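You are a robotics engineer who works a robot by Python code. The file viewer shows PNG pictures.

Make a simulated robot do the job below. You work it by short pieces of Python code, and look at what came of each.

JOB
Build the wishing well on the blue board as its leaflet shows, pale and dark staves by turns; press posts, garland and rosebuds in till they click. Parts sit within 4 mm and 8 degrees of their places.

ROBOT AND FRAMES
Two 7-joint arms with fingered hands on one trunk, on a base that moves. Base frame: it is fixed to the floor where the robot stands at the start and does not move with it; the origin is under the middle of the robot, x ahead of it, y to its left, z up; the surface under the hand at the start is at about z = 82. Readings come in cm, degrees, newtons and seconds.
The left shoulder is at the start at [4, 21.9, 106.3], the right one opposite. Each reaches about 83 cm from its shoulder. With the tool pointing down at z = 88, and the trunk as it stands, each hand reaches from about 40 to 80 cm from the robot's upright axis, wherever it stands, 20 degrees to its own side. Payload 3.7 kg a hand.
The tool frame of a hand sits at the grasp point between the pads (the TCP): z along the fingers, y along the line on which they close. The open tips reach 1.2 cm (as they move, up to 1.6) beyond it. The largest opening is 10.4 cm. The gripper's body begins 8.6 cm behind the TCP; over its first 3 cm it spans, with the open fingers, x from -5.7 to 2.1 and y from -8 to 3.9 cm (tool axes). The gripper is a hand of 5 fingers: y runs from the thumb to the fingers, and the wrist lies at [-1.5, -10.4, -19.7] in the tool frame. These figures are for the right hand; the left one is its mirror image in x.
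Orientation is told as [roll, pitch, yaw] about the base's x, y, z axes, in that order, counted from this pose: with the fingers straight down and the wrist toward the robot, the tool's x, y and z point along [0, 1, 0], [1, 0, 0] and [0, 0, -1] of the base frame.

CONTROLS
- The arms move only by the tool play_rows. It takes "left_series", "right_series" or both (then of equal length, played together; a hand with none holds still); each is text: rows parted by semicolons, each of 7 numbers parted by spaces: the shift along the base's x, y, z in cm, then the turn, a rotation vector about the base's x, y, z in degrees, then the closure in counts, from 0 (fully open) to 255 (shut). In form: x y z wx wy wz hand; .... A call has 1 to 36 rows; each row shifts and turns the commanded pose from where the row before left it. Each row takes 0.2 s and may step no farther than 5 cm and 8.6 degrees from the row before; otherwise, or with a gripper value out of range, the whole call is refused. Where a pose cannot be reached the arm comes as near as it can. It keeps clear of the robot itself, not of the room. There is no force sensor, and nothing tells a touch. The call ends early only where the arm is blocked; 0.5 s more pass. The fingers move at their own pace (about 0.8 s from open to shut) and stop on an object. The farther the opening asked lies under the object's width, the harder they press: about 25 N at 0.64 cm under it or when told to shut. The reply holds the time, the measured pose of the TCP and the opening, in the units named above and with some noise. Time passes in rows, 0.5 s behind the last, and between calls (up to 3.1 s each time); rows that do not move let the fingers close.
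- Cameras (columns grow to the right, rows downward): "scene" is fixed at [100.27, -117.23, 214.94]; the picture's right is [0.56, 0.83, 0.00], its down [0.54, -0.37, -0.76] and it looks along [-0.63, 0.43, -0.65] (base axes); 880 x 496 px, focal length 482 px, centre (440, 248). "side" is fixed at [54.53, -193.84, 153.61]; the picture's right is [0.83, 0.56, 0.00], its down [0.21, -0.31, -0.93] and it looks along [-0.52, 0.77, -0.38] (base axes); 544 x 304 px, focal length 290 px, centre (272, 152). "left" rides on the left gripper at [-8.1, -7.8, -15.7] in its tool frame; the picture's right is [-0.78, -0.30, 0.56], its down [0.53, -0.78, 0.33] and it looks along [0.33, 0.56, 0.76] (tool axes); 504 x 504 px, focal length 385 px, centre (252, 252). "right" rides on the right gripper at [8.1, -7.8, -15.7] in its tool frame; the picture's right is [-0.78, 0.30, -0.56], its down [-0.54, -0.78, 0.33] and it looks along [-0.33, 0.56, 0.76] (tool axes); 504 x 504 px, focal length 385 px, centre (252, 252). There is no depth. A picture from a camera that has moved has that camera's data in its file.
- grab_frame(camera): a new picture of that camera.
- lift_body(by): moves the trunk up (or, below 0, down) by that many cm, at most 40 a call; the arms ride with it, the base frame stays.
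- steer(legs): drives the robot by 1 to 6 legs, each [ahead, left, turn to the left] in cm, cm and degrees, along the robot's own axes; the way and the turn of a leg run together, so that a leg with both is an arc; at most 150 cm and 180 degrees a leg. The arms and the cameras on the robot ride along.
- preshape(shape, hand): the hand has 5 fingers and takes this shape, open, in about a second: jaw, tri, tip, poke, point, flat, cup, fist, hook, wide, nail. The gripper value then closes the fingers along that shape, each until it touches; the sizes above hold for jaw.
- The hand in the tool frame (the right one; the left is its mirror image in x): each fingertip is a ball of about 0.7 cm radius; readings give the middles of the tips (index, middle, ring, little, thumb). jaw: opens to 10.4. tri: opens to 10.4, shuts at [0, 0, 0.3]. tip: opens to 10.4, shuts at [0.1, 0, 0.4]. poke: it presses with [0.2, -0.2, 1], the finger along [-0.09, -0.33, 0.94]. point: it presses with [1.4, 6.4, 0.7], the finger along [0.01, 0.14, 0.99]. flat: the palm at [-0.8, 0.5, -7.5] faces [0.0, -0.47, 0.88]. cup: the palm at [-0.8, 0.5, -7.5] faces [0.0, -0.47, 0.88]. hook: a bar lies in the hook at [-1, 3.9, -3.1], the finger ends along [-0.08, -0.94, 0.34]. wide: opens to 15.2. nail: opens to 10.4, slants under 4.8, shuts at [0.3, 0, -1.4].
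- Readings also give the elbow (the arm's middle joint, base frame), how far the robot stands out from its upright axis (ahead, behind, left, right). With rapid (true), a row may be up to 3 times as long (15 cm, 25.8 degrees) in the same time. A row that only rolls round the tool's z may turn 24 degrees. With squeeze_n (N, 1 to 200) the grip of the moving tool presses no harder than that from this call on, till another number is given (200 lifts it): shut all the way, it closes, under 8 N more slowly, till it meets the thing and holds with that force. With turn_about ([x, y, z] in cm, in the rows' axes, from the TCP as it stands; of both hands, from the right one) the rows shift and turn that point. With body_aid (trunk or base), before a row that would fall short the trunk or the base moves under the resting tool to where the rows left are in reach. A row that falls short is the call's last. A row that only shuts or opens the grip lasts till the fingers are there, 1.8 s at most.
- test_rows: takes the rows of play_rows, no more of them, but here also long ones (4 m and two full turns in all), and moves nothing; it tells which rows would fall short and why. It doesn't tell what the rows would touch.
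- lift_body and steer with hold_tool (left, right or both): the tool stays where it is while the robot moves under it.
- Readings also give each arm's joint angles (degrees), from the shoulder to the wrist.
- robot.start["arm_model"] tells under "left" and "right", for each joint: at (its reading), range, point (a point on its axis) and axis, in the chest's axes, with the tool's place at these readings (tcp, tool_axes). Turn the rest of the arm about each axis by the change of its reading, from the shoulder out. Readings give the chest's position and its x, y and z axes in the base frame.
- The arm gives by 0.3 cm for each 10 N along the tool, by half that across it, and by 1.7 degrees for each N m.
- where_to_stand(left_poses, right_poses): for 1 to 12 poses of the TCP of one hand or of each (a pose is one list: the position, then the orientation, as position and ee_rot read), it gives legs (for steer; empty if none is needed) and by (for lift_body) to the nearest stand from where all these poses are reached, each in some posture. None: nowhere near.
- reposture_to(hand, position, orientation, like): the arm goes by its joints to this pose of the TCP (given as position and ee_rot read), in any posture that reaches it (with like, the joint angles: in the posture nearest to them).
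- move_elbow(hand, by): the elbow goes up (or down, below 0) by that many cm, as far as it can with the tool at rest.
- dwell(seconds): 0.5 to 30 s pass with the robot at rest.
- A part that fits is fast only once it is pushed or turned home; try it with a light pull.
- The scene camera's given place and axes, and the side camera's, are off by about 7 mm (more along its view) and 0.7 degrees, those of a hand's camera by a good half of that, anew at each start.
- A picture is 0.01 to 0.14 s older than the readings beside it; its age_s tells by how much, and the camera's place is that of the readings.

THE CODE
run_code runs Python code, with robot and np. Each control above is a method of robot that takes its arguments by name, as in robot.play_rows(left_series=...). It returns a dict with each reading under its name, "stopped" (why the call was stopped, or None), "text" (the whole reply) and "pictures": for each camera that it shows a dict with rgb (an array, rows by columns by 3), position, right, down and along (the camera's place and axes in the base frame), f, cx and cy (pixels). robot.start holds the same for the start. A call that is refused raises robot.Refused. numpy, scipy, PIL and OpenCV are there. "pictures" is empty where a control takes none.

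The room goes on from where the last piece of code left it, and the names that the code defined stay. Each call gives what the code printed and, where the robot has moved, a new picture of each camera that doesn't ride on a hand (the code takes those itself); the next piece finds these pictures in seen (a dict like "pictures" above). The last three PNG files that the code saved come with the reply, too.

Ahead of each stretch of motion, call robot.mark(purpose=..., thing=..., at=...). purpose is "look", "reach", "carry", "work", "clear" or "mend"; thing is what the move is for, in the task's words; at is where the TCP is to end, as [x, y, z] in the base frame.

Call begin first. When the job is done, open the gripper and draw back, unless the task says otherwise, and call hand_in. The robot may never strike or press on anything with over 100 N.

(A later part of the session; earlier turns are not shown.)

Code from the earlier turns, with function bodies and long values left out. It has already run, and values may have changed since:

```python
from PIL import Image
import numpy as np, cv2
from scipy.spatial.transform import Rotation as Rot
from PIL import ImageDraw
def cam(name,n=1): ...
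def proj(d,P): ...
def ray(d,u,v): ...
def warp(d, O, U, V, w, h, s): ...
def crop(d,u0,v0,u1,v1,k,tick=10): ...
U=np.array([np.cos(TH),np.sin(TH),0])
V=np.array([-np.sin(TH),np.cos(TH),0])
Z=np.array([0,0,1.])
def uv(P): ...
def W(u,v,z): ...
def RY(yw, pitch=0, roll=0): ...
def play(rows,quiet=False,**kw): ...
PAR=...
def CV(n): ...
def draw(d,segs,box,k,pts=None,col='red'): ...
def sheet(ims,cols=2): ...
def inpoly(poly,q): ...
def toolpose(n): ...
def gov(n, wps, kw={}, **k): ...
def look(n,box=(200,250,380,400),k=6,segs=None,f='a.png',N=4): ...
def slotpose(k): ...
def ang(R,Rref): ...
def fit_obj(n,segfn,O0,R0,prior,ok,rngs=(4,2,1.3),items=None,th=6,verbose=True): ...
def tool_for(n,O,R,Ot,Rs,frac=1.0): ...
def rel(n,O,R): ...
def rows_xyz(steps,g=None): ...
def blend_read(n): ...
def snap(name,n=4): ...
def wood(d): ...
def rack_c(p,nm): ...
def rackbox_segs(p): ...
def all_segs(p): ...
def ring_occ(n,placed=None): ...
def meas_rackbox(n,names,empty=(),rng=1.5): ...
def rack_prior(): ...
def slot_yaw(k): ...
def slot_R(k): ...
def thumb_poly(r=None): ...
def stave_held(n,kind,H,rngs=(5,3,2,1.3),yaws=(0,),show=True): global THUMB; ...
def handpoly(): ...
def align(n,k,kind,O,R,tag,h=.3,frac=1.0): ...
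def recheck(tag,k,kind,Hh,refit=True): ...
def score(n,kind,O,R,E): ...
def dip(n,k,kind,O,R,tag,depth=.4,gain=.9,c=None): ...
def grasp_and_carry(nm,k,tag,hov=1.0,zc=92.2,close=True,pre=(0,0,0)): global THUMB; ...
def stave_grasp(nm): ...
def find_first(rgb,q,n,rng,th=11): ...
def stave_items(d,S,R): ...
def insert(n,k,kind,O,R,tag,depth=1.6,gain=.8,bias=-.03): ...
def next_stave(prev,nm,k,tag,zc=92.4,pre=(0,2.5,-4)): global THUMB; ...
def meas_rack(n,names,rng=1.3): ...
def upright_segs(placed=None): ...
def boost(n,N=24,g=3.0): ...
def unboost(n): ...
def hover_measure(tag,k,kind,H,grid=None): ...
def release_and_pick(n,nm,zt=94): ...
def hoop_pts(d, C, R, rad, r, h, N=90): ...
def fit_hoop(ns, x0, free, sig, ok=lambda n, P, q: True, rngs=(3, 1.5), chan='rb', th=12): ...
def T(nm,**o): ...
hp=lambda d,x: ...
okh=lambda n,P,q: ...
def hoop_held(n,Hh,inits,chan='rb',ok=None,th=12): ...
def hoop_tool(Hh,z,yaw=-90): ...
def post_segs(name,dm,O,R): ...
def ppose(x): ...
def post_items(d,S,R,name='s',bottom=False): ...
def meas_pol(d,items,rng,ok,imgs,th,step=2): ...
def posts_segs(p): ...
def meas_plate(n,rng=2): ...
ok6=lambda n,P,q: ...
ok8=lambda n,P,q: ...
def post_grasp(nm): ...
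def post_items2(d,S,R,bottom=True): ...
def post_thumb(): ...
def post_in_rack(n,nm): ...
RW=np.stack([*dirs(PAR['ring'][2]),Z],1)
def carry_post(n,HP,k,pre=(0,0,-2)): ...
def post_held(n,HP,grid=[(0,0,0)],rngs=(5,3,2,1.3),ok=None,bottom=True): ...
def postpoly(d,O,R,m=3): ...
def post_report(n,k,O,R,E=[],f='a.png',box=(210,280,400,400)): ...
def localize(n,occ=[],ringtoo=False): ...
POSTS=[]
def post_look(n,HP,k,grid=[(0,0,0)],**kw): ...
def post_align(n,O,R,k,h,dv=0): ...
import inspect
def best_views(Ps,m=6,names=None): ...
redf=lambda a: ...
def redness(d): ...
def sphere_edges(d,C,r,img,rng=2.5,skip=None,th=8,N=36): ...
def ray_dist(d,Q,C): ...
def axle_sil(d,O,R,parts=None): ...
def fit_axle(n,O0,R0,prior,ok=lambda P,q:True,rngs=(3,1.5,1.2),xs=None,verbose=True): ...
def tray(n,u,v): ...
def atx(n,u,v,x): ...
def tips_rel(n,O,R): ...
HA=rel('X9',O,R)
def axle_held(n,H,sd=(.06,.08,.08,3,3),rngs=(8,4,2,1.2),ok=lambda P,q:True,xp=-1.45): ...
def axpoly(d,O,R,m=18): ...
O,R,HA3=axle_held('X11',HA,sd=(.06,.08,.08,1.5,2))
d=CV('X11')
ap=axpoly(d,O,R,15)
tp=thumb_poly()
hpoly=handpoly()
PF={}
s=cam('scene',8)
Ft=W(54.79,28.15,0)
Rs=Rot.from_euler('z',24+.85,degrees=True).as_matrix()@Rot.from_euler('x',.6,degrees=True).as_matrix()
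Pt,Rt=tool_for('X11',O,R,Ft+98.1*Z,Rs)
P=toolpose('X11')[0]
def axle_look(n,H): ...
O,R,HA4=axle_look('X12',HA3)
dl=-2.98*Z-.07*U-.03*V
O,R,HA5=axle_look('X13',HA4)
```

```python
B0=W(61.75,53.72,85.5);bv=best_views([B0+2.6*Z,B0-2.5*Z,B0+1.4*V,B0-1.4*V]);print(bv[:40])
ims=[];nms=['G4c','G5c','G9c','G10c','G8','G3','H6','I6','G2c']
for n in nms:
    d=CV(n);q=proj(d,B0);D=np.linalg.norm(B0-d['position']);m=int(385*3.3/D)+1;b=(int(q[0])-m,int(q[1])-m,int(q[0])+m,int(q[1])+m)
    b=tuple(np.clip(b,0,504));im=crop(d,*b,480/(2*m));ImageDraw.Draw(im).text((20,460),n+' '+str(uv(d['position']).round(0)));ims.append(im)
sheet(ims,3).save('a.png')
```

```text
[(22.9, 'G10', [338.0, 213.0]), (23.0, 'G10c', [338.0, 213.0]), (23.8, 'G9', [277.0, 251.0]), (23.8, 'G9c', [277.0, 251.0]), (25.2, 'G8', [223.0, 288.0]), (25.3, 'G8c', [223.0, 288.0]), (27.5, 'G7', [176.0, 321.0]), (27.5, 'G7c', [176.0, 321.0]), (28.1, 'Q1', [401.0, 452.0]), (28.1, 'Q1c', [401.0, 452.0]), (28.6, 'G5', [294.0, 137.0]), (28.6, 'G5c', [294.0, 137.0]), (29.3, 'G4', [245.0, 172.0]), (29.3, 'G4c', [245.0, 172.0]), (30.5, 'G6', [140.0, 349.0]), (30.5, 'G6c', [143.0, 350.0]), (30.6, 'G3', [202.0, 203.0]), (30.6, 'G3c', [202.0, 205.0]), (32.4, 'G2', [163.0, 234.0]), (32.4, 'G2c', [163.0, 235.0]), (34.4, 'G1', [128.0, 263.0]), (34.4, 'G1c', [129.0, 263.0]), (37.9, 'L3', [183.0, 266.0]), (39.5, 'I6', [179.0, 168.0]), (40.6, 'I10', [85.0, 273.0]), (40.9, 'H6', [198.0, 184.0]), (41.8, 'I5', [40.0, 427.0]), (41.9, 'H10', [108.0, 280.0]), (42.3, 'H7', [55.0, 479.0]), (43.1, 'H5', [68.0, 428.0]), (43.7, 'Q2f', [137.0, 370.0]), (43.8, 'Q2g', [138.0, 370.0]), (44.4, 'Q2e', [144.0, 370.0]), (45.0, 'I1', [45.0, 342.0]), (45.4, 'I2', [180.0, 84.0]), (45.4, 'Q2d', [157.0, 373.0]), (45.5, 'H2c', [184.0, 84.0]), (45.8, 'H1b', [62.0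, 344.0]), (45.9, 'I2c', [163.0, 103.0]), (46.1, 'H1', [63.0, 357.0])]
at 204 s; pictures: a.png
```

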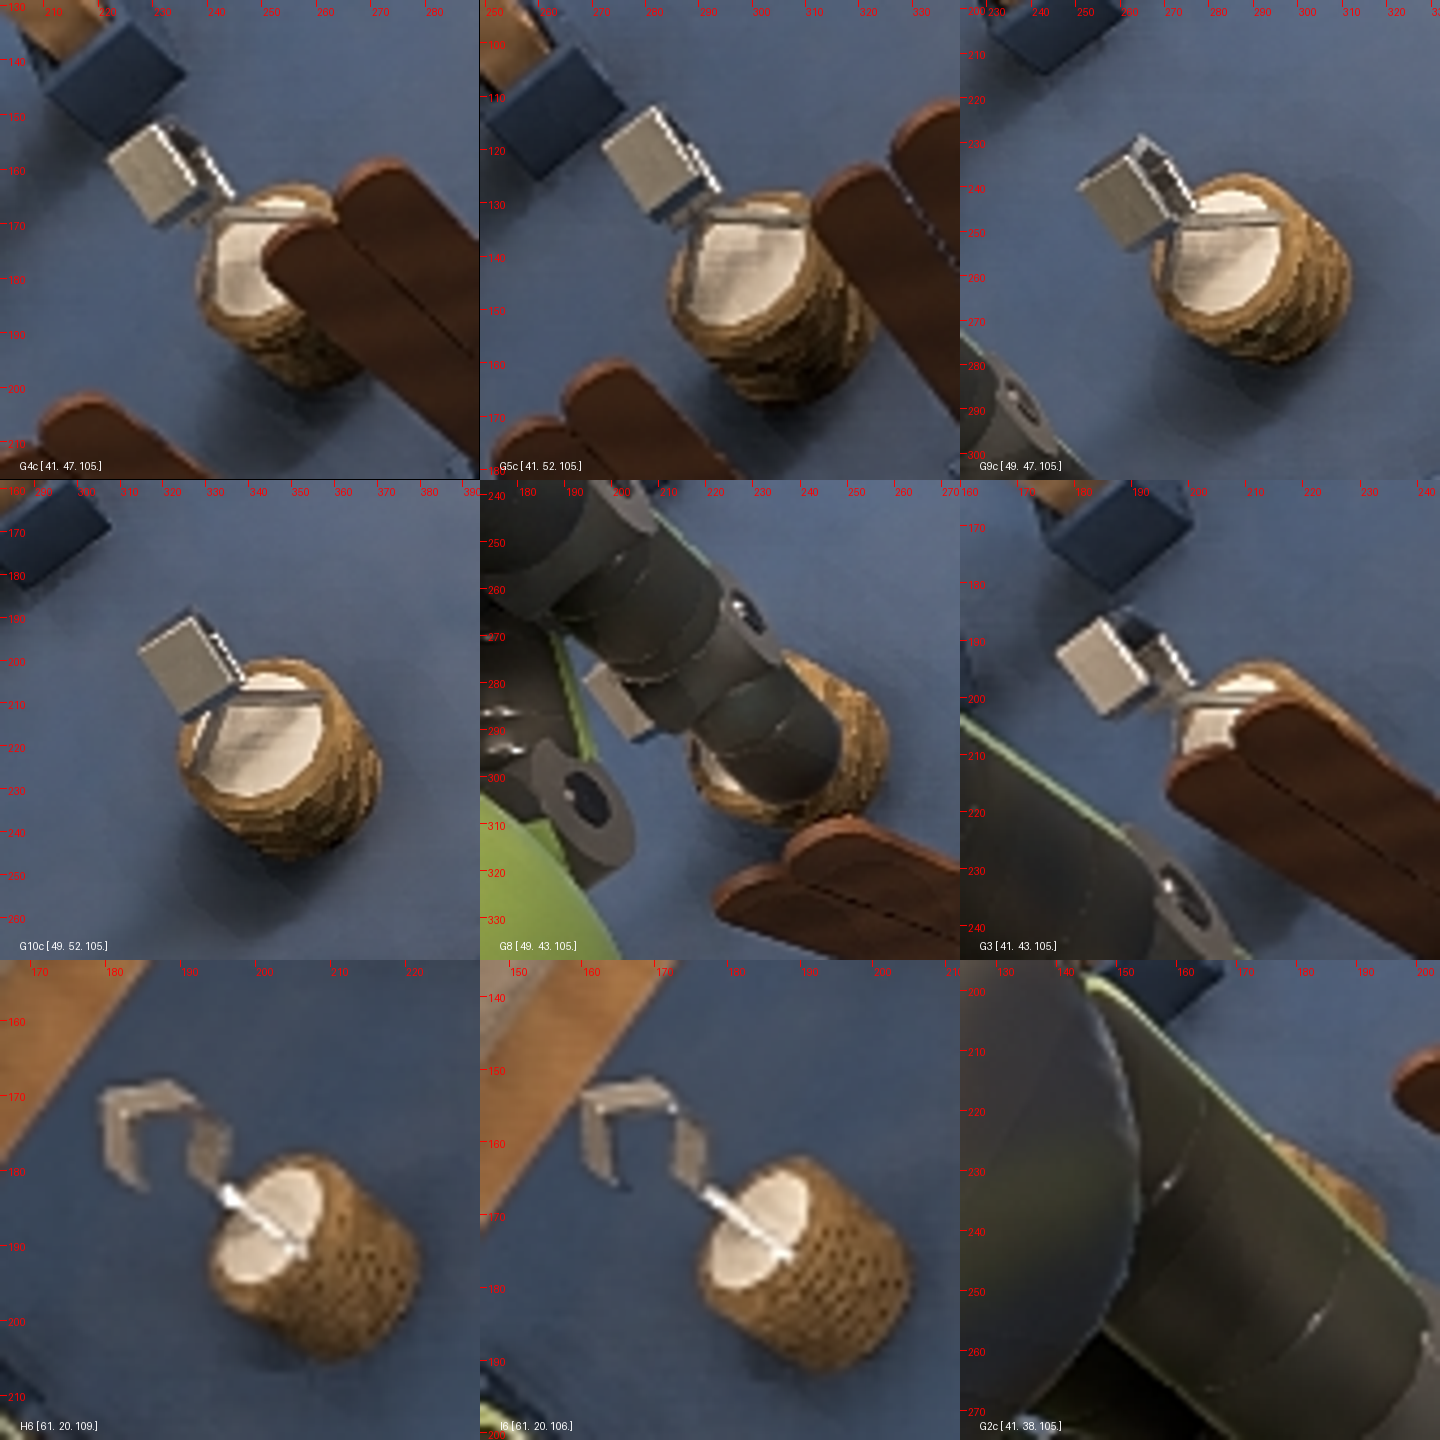

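```python
def side(n,v,u0=59.2,u1=64.2,z0=82.5,z1=89.5,s=100):
    im=Image.fromarray(warp(CV(n),W(u0,v,z1),U,-Z,u1-u0,z1-z0,s));dr=ImageDraw.Draw(im)
    for u in np.arange(np.ceil(u0),u1):
        dr.text(((u-u0)*s,2),f'{u:g}',fill='red')
        for z in np.arange(np.ceil(z0),z1):
            a,b=(u-u0)*s,(z1-z)*s;dr.line([(a-3,b),(a+3,b)],fill='red');dr.line([(a,b-3),(a,b+3)],fill='red')
    for z in np.arange(np.ceil(z0),z1): dr.text((2,(z1-z)*s-5),f'{z:g}',fill='red')
    dr.text((20,im.size[1]-20),n+' '+str(uv(CV(n)['position']).round(0)));return im
sheet([side(n,53.3,59.3,64.1) for n in ['H6','I6','H2c','I2','G8','G3']],3).save('a.png')
sheet([side(n,53.3,59.3,64.1) for n in ['G9c','G4c','G1','H10','I10','H8']],3).save('b.png')
```

```text
at 204 s; pictures: a.png, b.png
```

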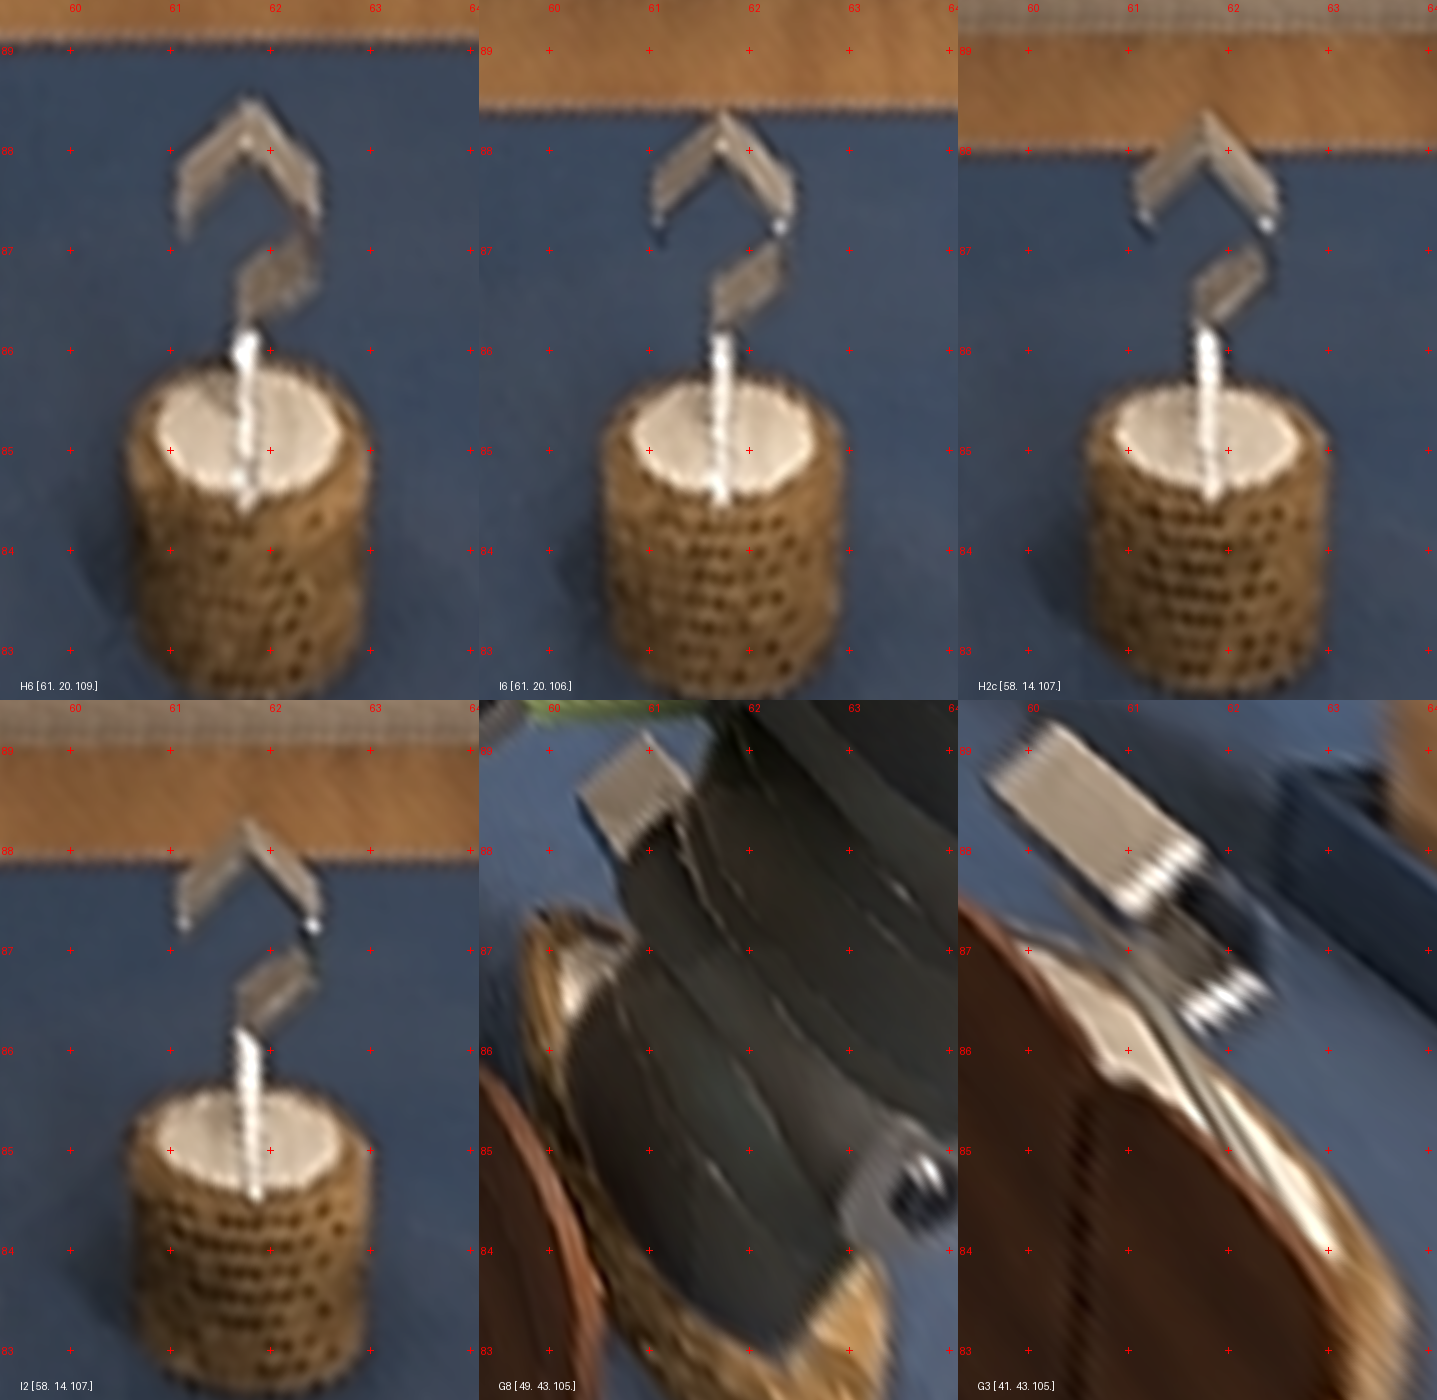

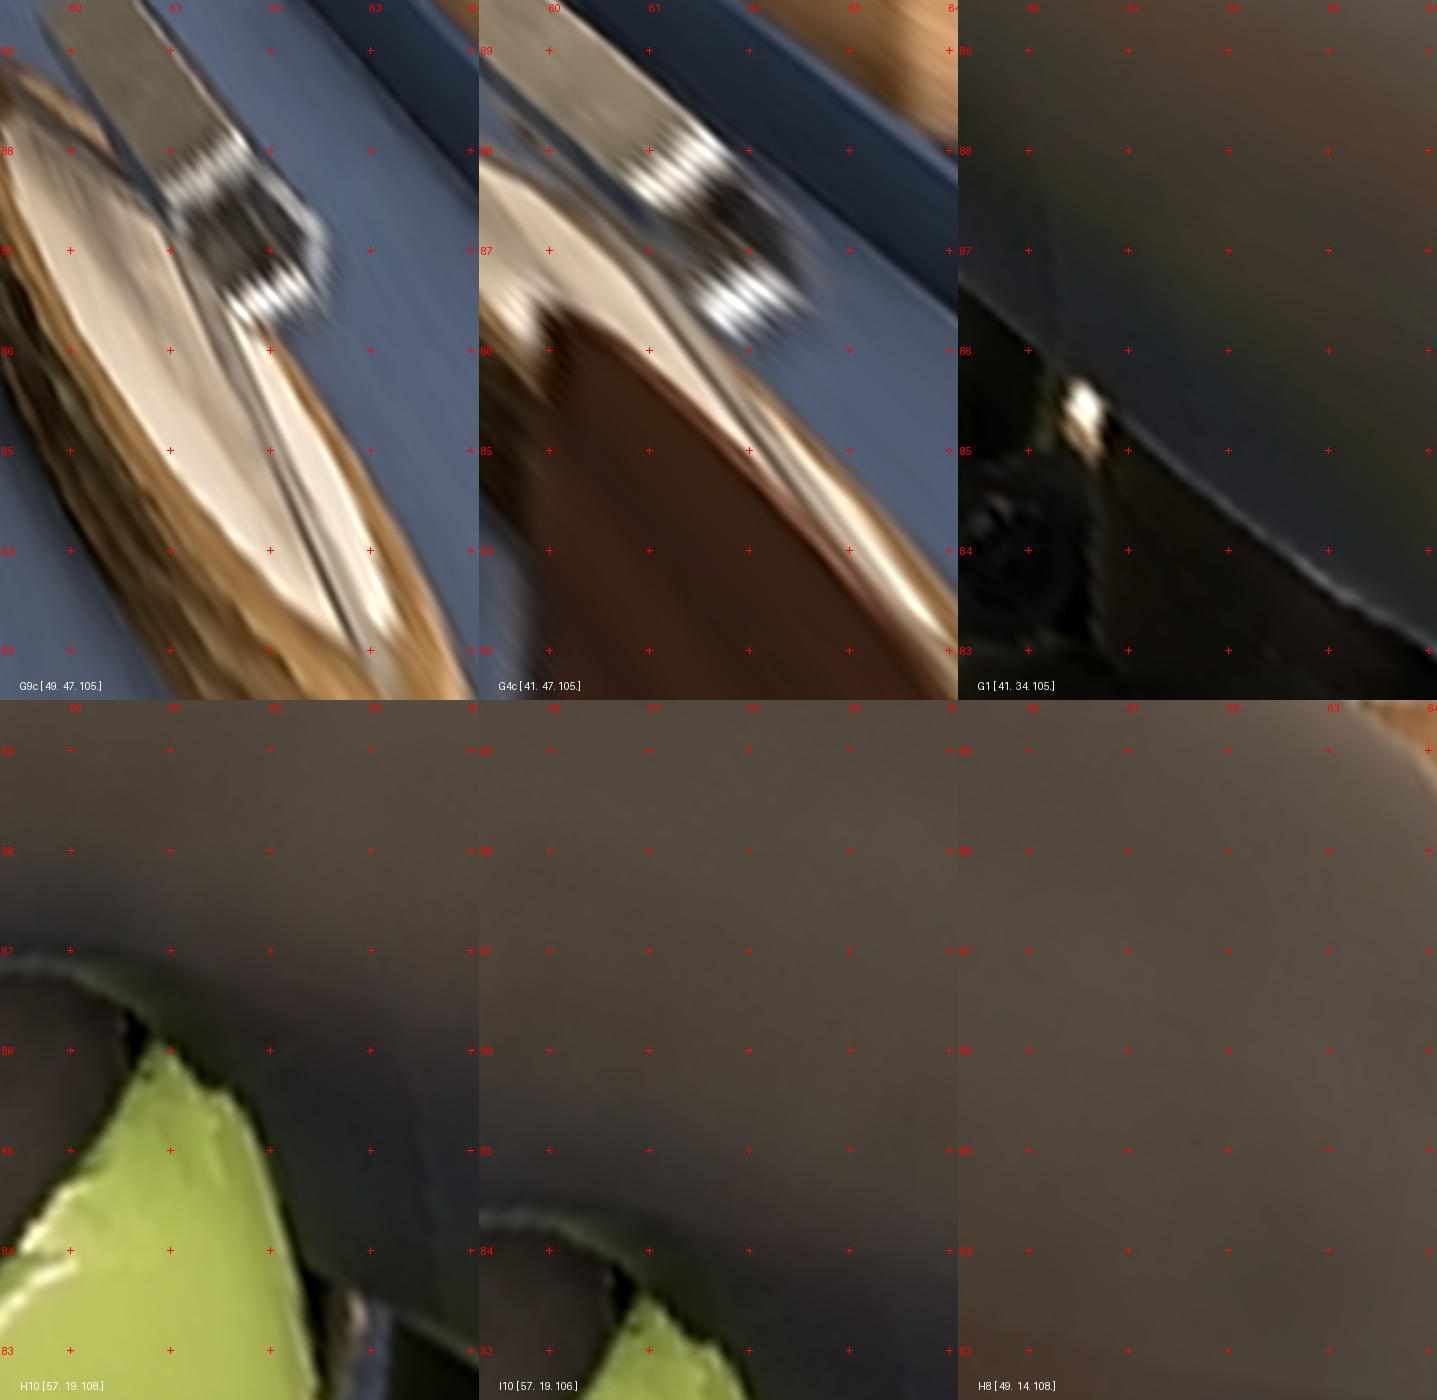

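```python
ims=[]
for n in ['X1','X6','Q2a','Q2c','X11','H7']:
    im=crop(CV(n),0,0,504,504,1,100);ImageDraw.Draw(im).text((20,480),n);ims.append(im)
sheet(ims,3).save('a.png')
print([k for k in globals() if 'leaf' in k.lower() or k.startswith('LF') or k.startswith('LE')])
```

```text
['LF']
at 204 s; pictures: a.png
```

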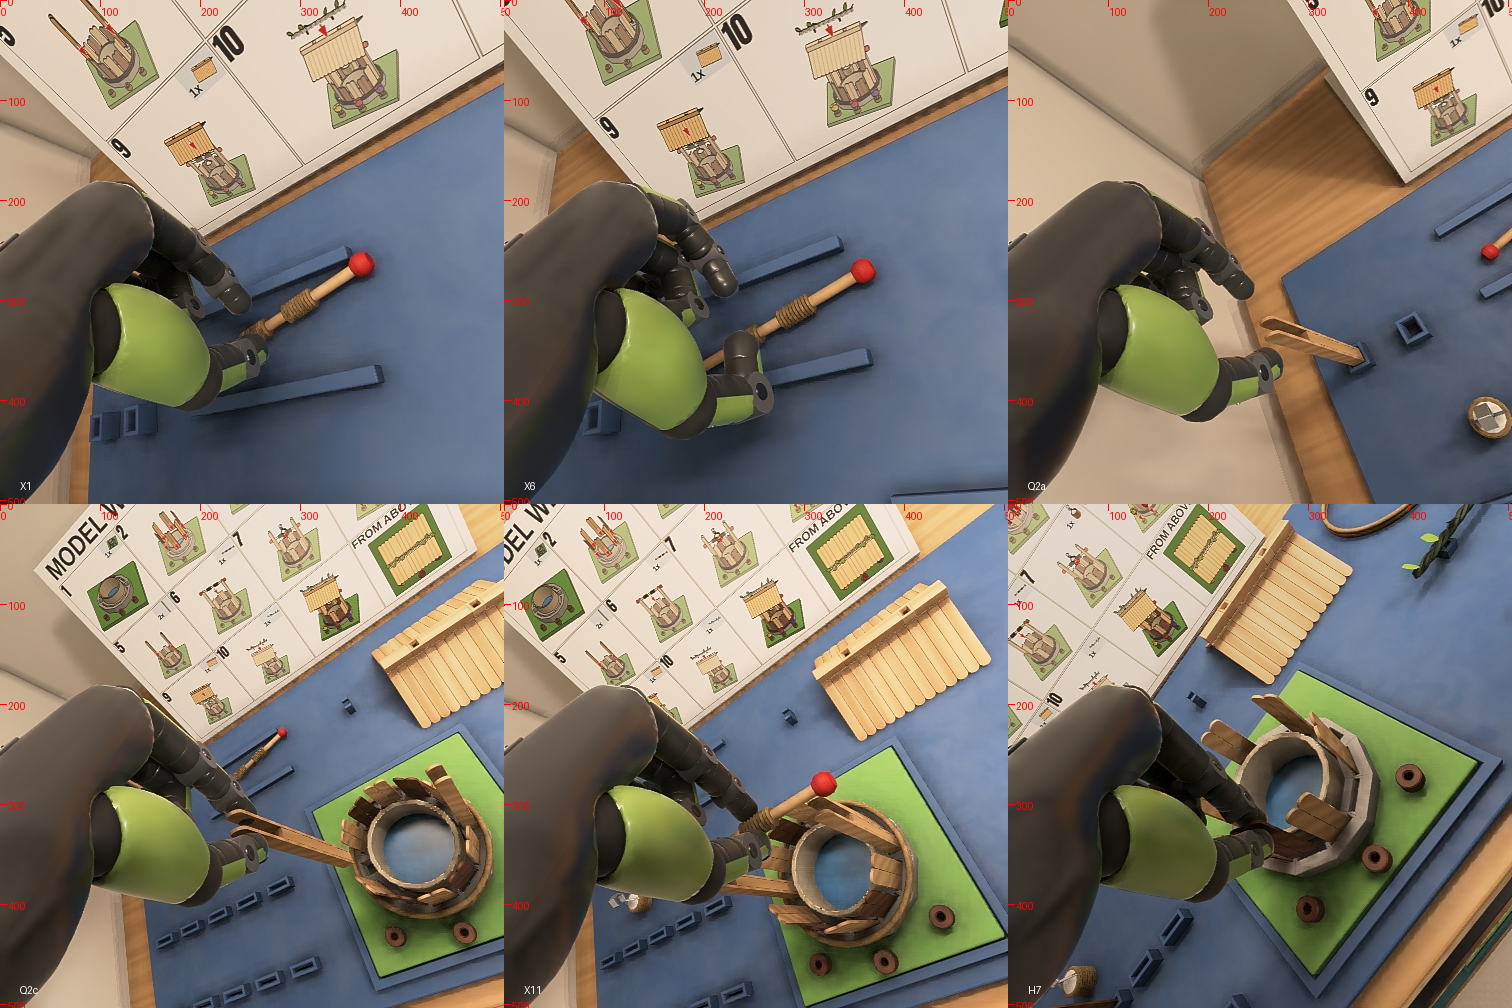

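```python
def rotcrop(n,c,w,k,deg):
    a=CV(n)['rgb'];M=cv2.getRotationMatrix2D(c,deg,k);M[:,2]+=np.array([w*k/2,w*k/2])-c
    return Image.fromarray(cv2.warpAffine(a,M,(int(w*k),int(w*k)),flags=cv2.INTER_CUBIC))
sheet([rotcrop('X11',(232,48),70,10,-33),rotcrop('X11',(268,112),80,8.75,-33),rotcrop('X1',(210,163),100,7,-35),rotcrop('X1',(345,65),130,5.4,-30)]).save('a.png')
sheet([rotcrop('X13',(185,25),70,10,-33),rotcrop('H7',(85,70),80,8.75,-45),rotcrop('Q2c',(293,48),70,10,-33),rotcrop('X11',(340,62),110,6.4,-33)]).save('b.png')
```

```text
at 204 s; pictures: a.png, b.png
```

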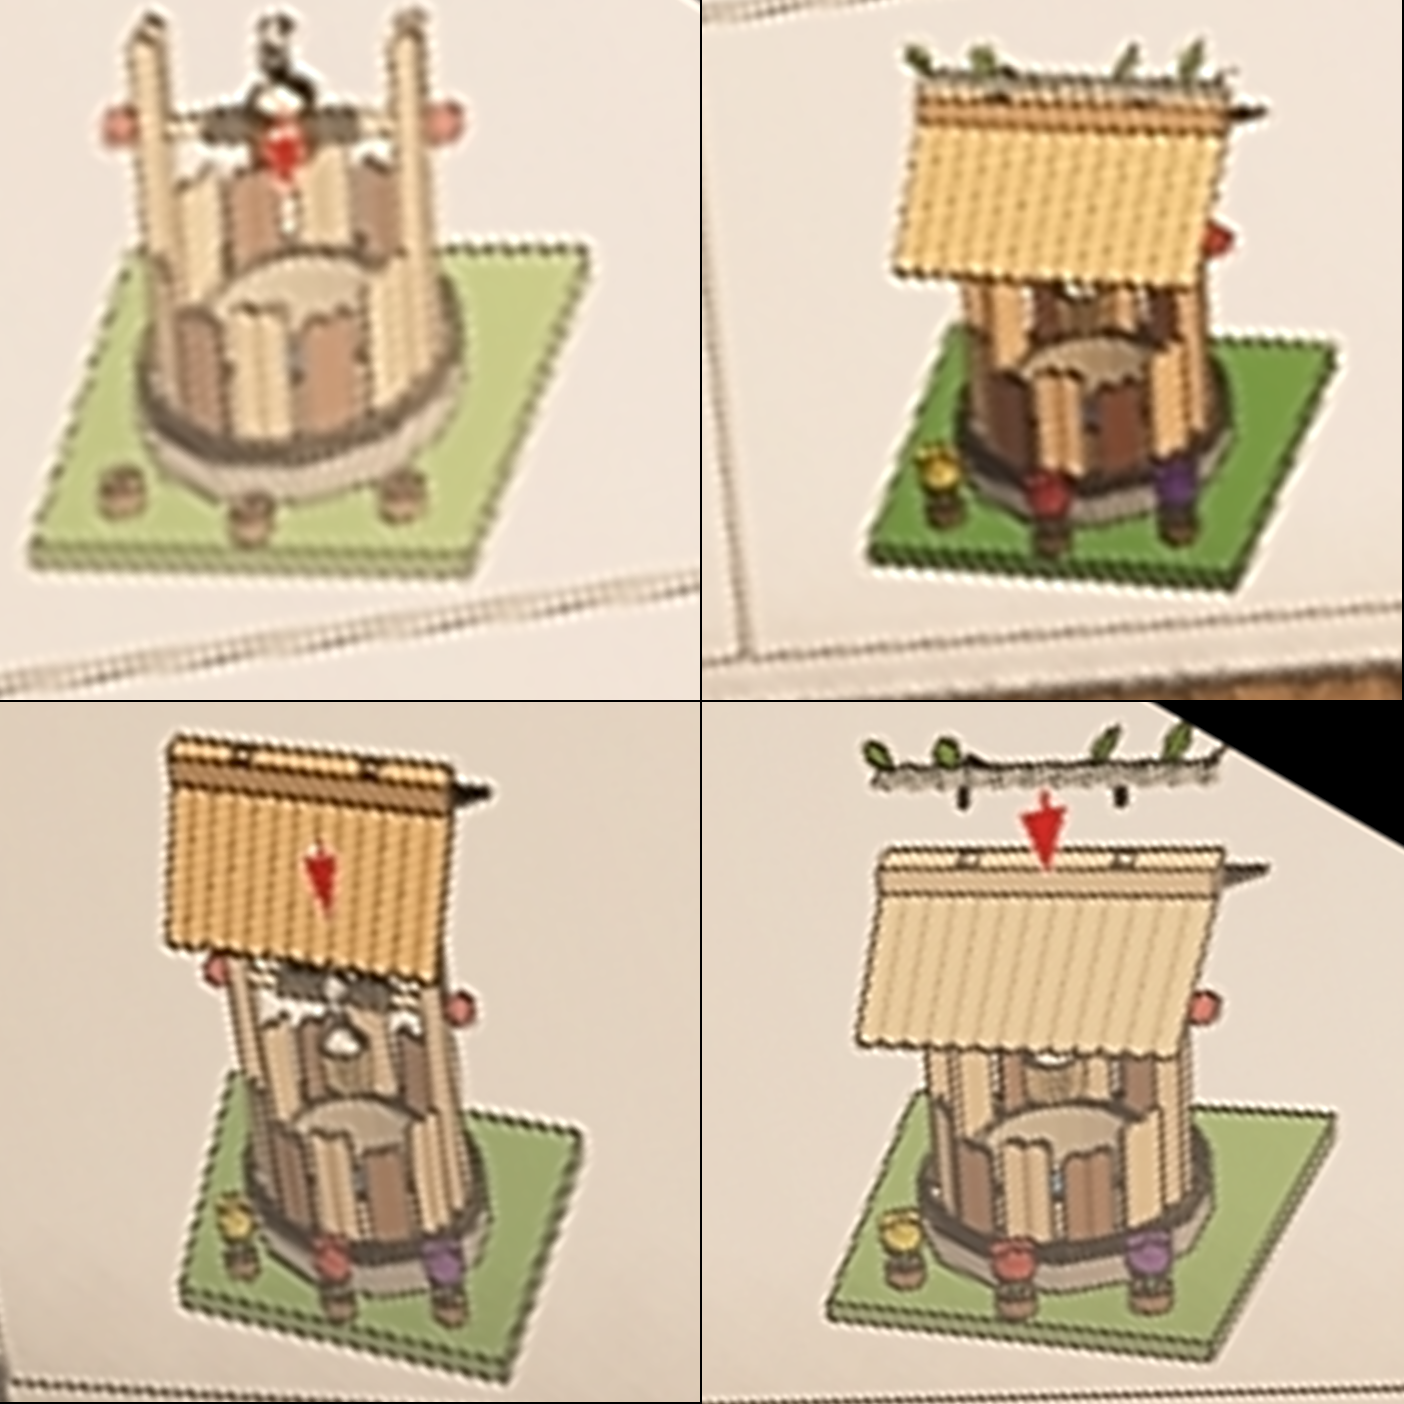

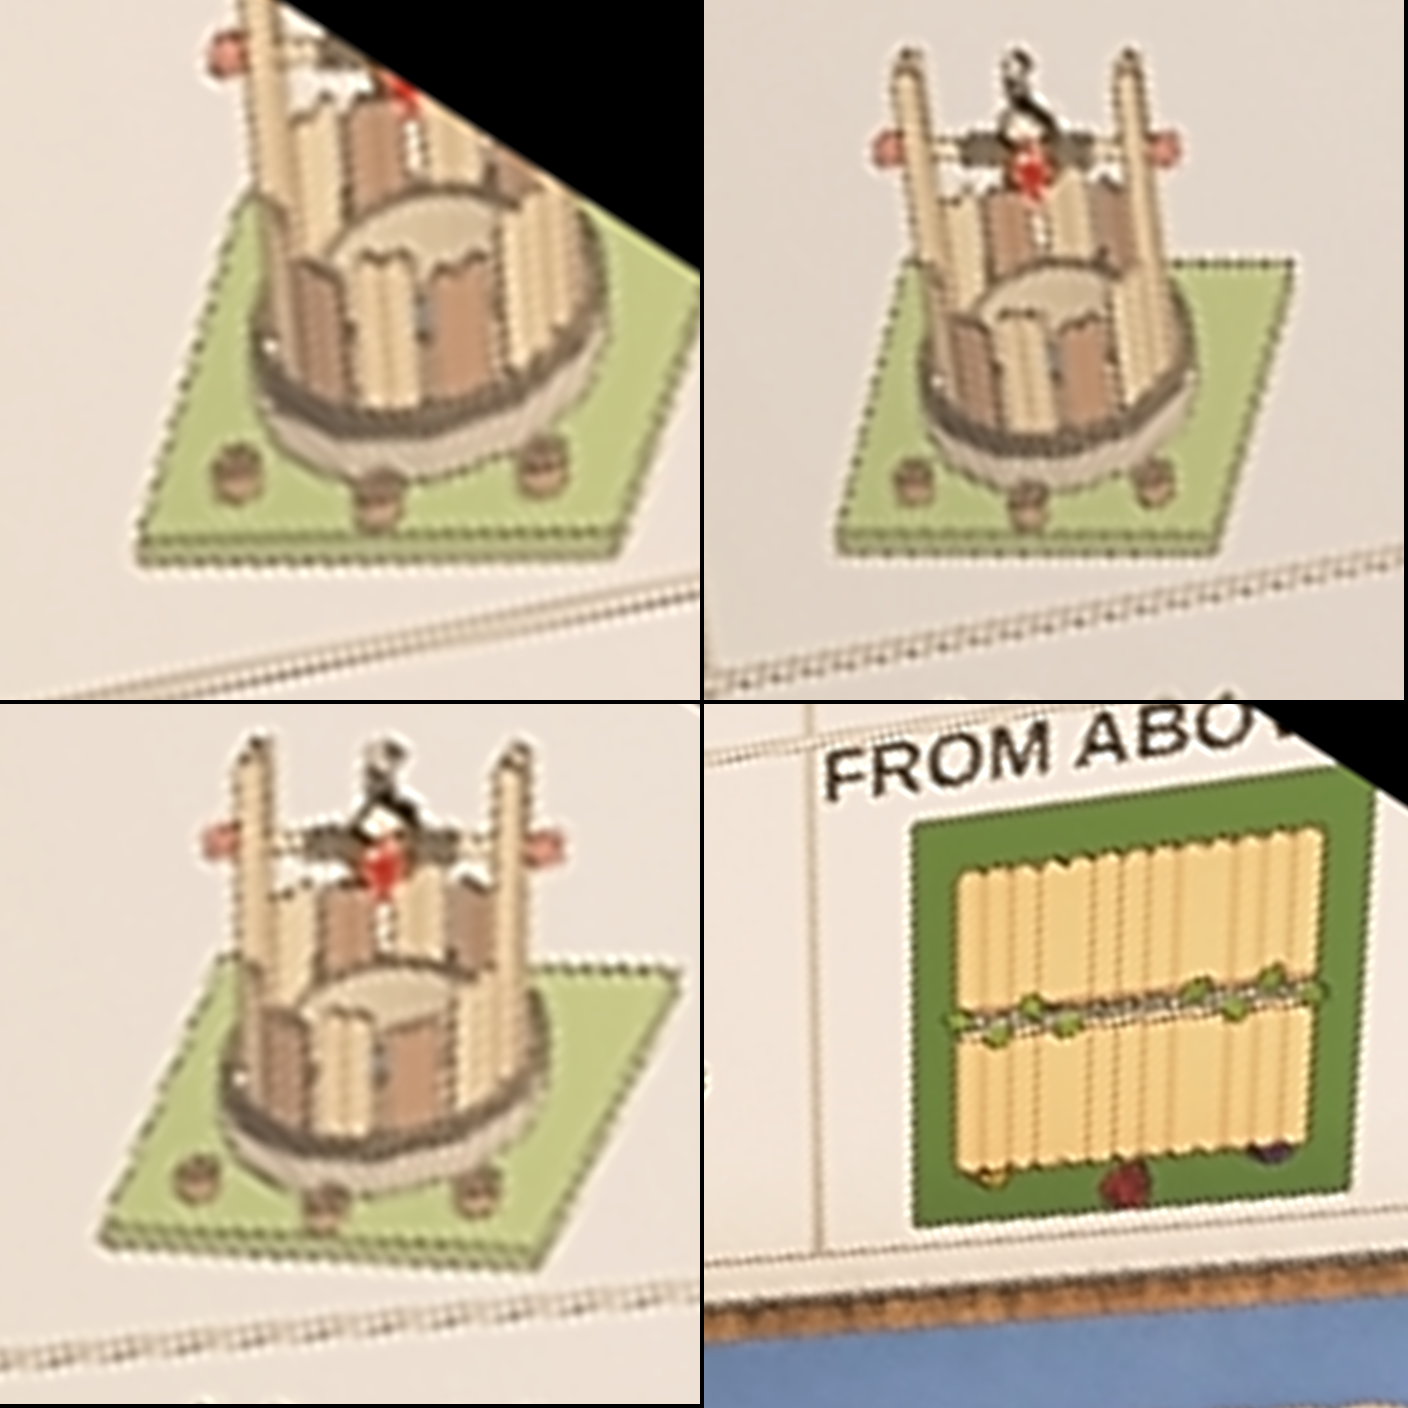

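```python
robot.mark(purpose='clear',thing='axle',at=W(54.8,26.8,101).tolist())
play([[0,0,0,0,0,0,195]])
snap('X14')
HK=W(61.76,53.72,87.2);RK=RY(1,12,12);Pg=HK-RK@[-.08,-.08,.38]
P,Rt=toolpose('X13')
robot.mark(purpose='reach',thing='bucket',at=Pg.tolist())
gov('X13',[(P+7*Z,None,None),(W(59.5,42,102.5),RK,None),([Pg[0],Pg[1],96],None,None),(Pg+2.8*Z,None,None)],vmax=3.8,blend=3)
look('B1',box=(200,260,340,400),k=9)
crop(CV('X14'),180,240,420,410,6).save('b.png')
```

```text
t 205.8 stop None uvz [54.72 26.85 95.75] rot [0.4, 0.3, 24.4] open 2.31 elbow [ 29.  53. 113.] q [73.1, 72.1, -70.8, 120.5, 53.7, -79.3, 65.5] tips [-0.08, 1.98, 0.38] [0.0, -2.06, 0.3]
t 209.3 stop None uvz [61.81 53.91 90.2 ] rot [11.9, 12.0, 24.9] open 2.27 elbow [ 26.  55. 113.] q [65.5, 78.0, -67.7, 75.0, 69.1, -64.9, 12.3] tips [-0.08, 1.9, 0.39] [0.0, -2.06, 0.3]
B1 tool [61.88 53.81 90.28] [11.8  12.08  1.07]
at 209 s; pictures: scene, side, a.png, b.png
```

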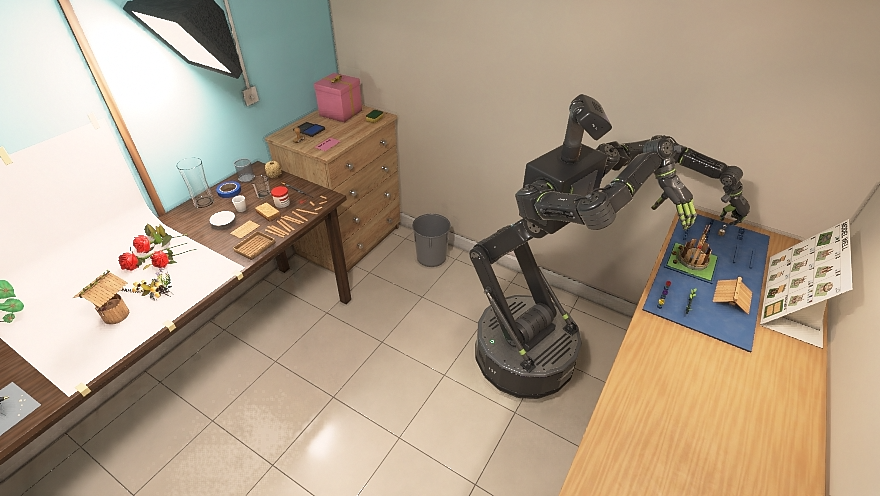

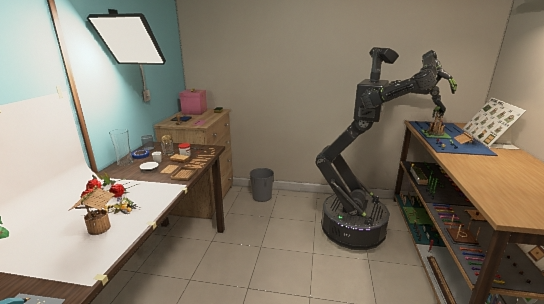

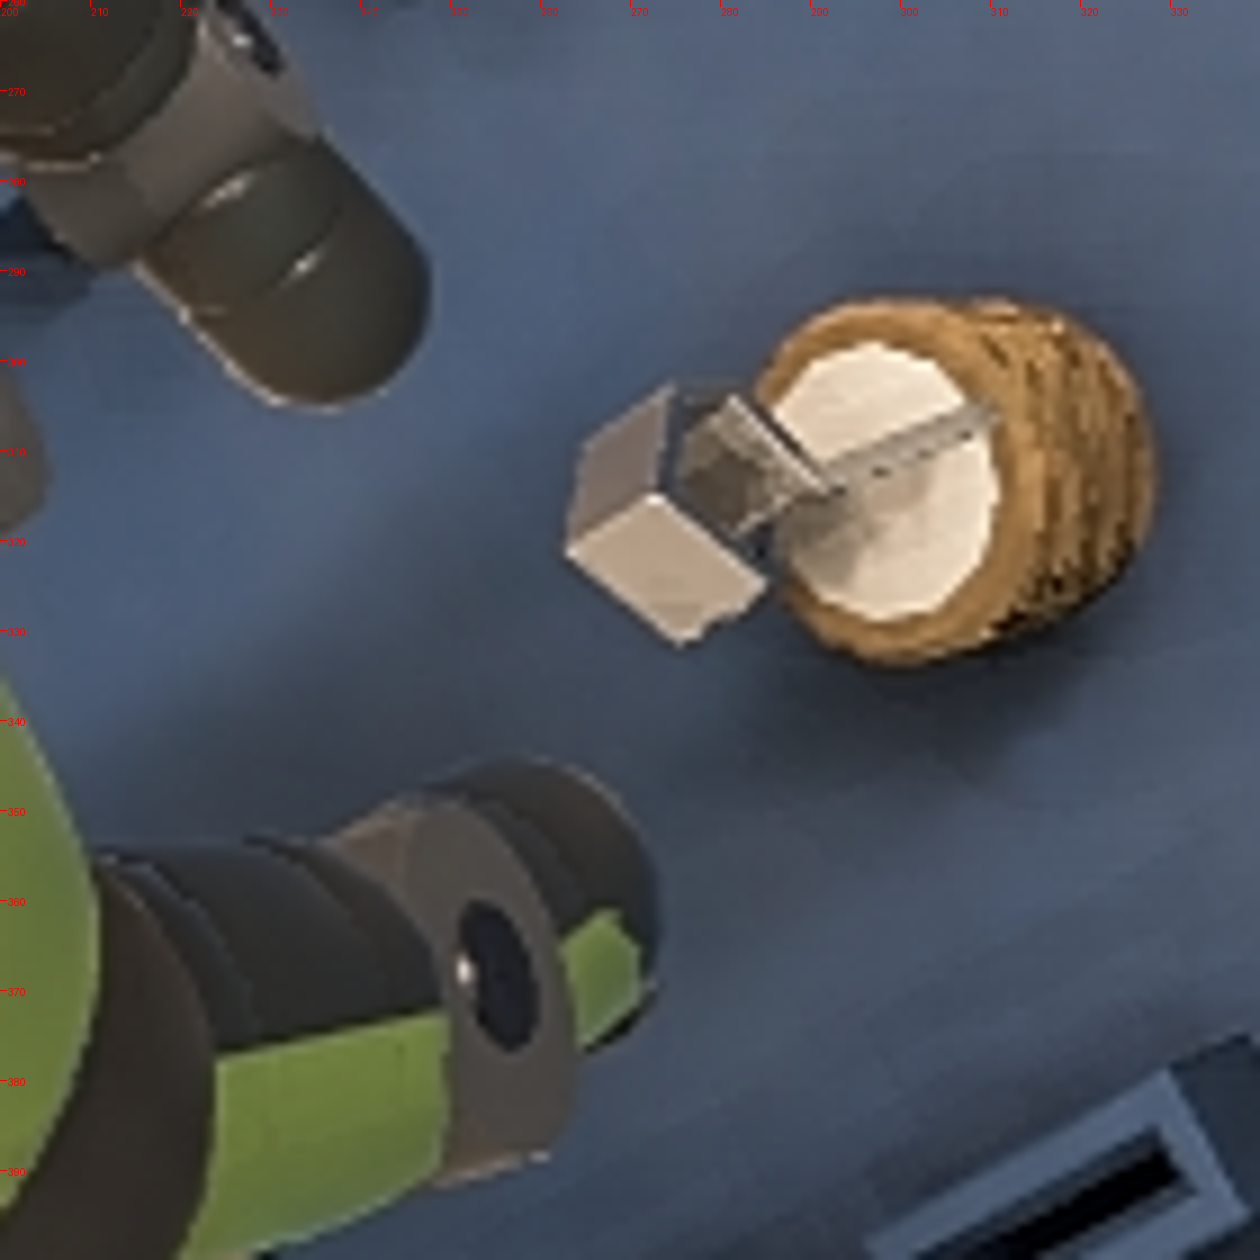

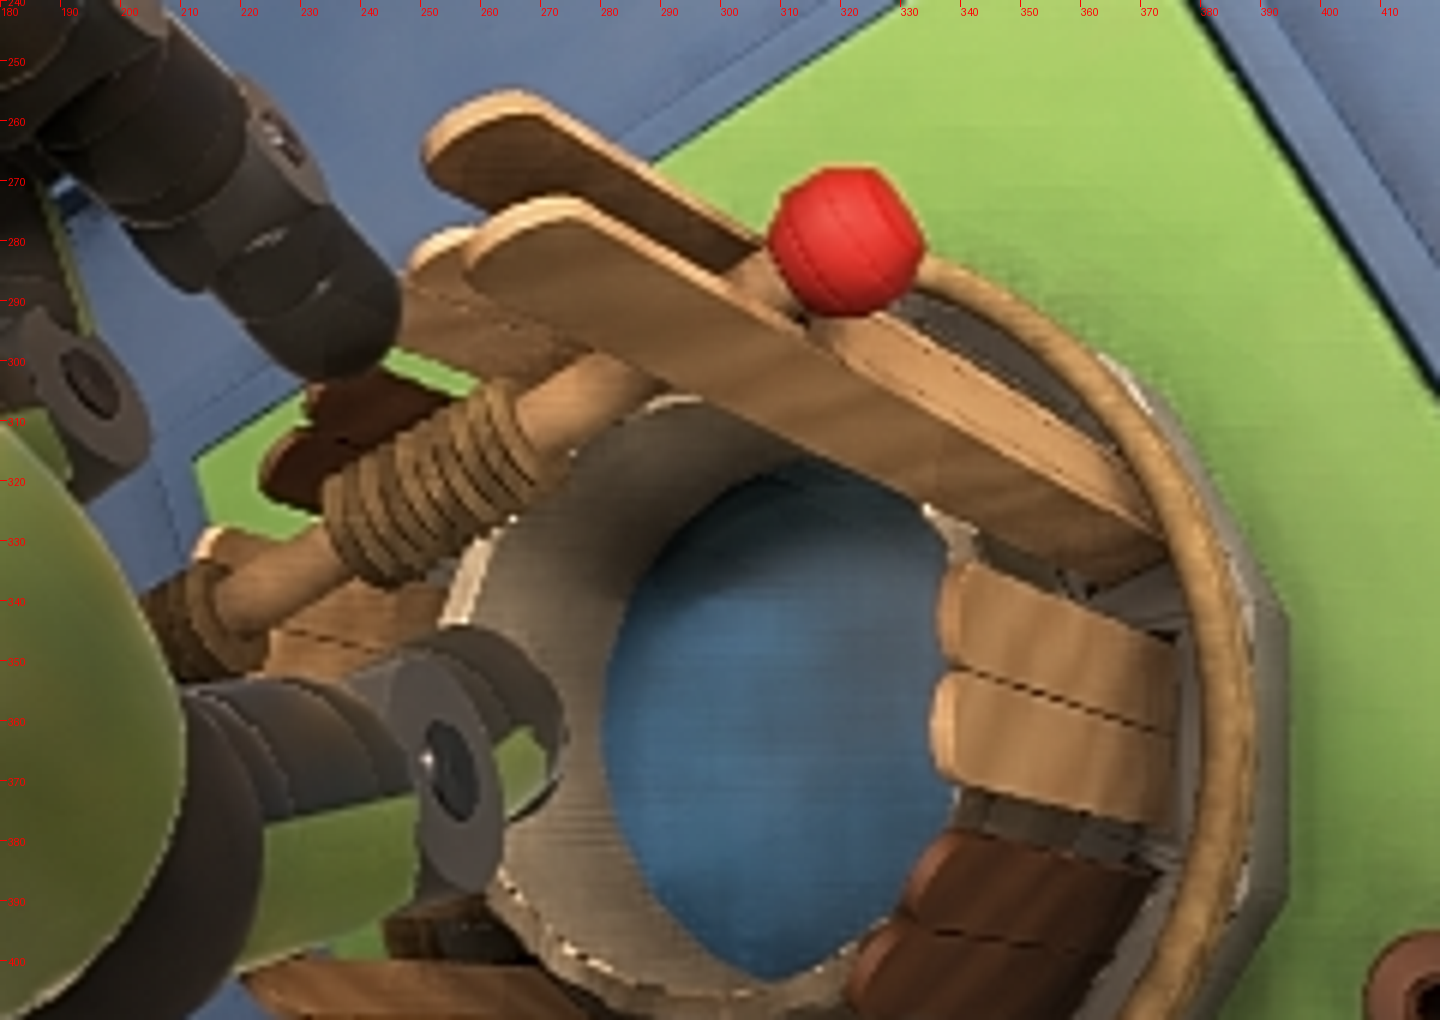

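```python
pk=T('peakR',B1=(272.8,315.0),G9c=(261.3,231.4),G10c=(327.0,189.0));T('peakL',B1=(262.9,321.2),G9c=(249.6,238.9),G10c=(314.4,197.1))
T('nearR',B1=(285.3,324.7),G9c=(272.1,245.2),G10c=(337.5,204.4));T('nearL',B1=(275.8,331.9),G9c=(260.8,253.3),G10c=(325.4,212.8))
T('farR',B1=(274.7,302.8),G9c=(263.5,227.6));T('botR',B1=(292,314.4),G9c=(275.9,243.6))
def on_plane(d,u,v,P0,nrm):
    r=ray(d,u,v);return d['position']+r*((P0-d['position'])@nrm)/(r@nrm)
for q in [(272.8,315.0),(285.3,324.7),(274.7,302.8),(281.7,303.7),(292,314.4),(285.5,320)]: print(q,uv(on_plane(CV('B1'),*q,pk,V)).round(2))
snap('B1',12)
sheet([side('B1',uv(pk)[1],60.2,63.4,85.2,88.8,200),side('G9c',uv(pk)[1],60.2,63.4,85.2,88.8,200),side('I6',uv(pk)[1],60.2,63.4,85.2,88.8,200),side('H2c',uv(pk)[1],60.2,63.4,85.2,88.8,200)]).save('a.png')
crop(CV('B1'),255,288,335,340,17).save('b.png')
```

```text
peakR [61.71 53.25 88.22] [[0.5, -0.1], [-0.2, 0.7], [-0.2, -0.7]]
peakL [61.76 54.05 88.19] [[0.3, 0.1], [0.3, 0.3], [-0.5, -0.4]]
nearR [61.05 53.27 87.47] [[1.0, -0.1], [-0.7, 0.8], [-0.3, -0.9]]
nearL [61.02 54.05 87.49] [[0.8, 0.0], [-0.3, 0.3], [-0.5, -0.5]]
farR [62.43 53.26 87.5 ] [[-0.0, 0.0], [0.0, 0.0]]
botR [61.57 53.21 86.61] [[-0.9, 0.0], [0.9, 0.1]]
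(272.8, 315.0) [61.71 53.25 88.26]
(285.3, 324.7) [61.05 53.25 87.6 ]
(274.7, 302.8) [62.42 53.25 87.52]
(281.7, 303.7) [62.32 53.25 86.9 ]
(292, 314.4) [61.58 53.25 86.45]
(285.5, 320) [61.31 53.25 87.35]
at 209 s; pictures: a.png, b.png
```

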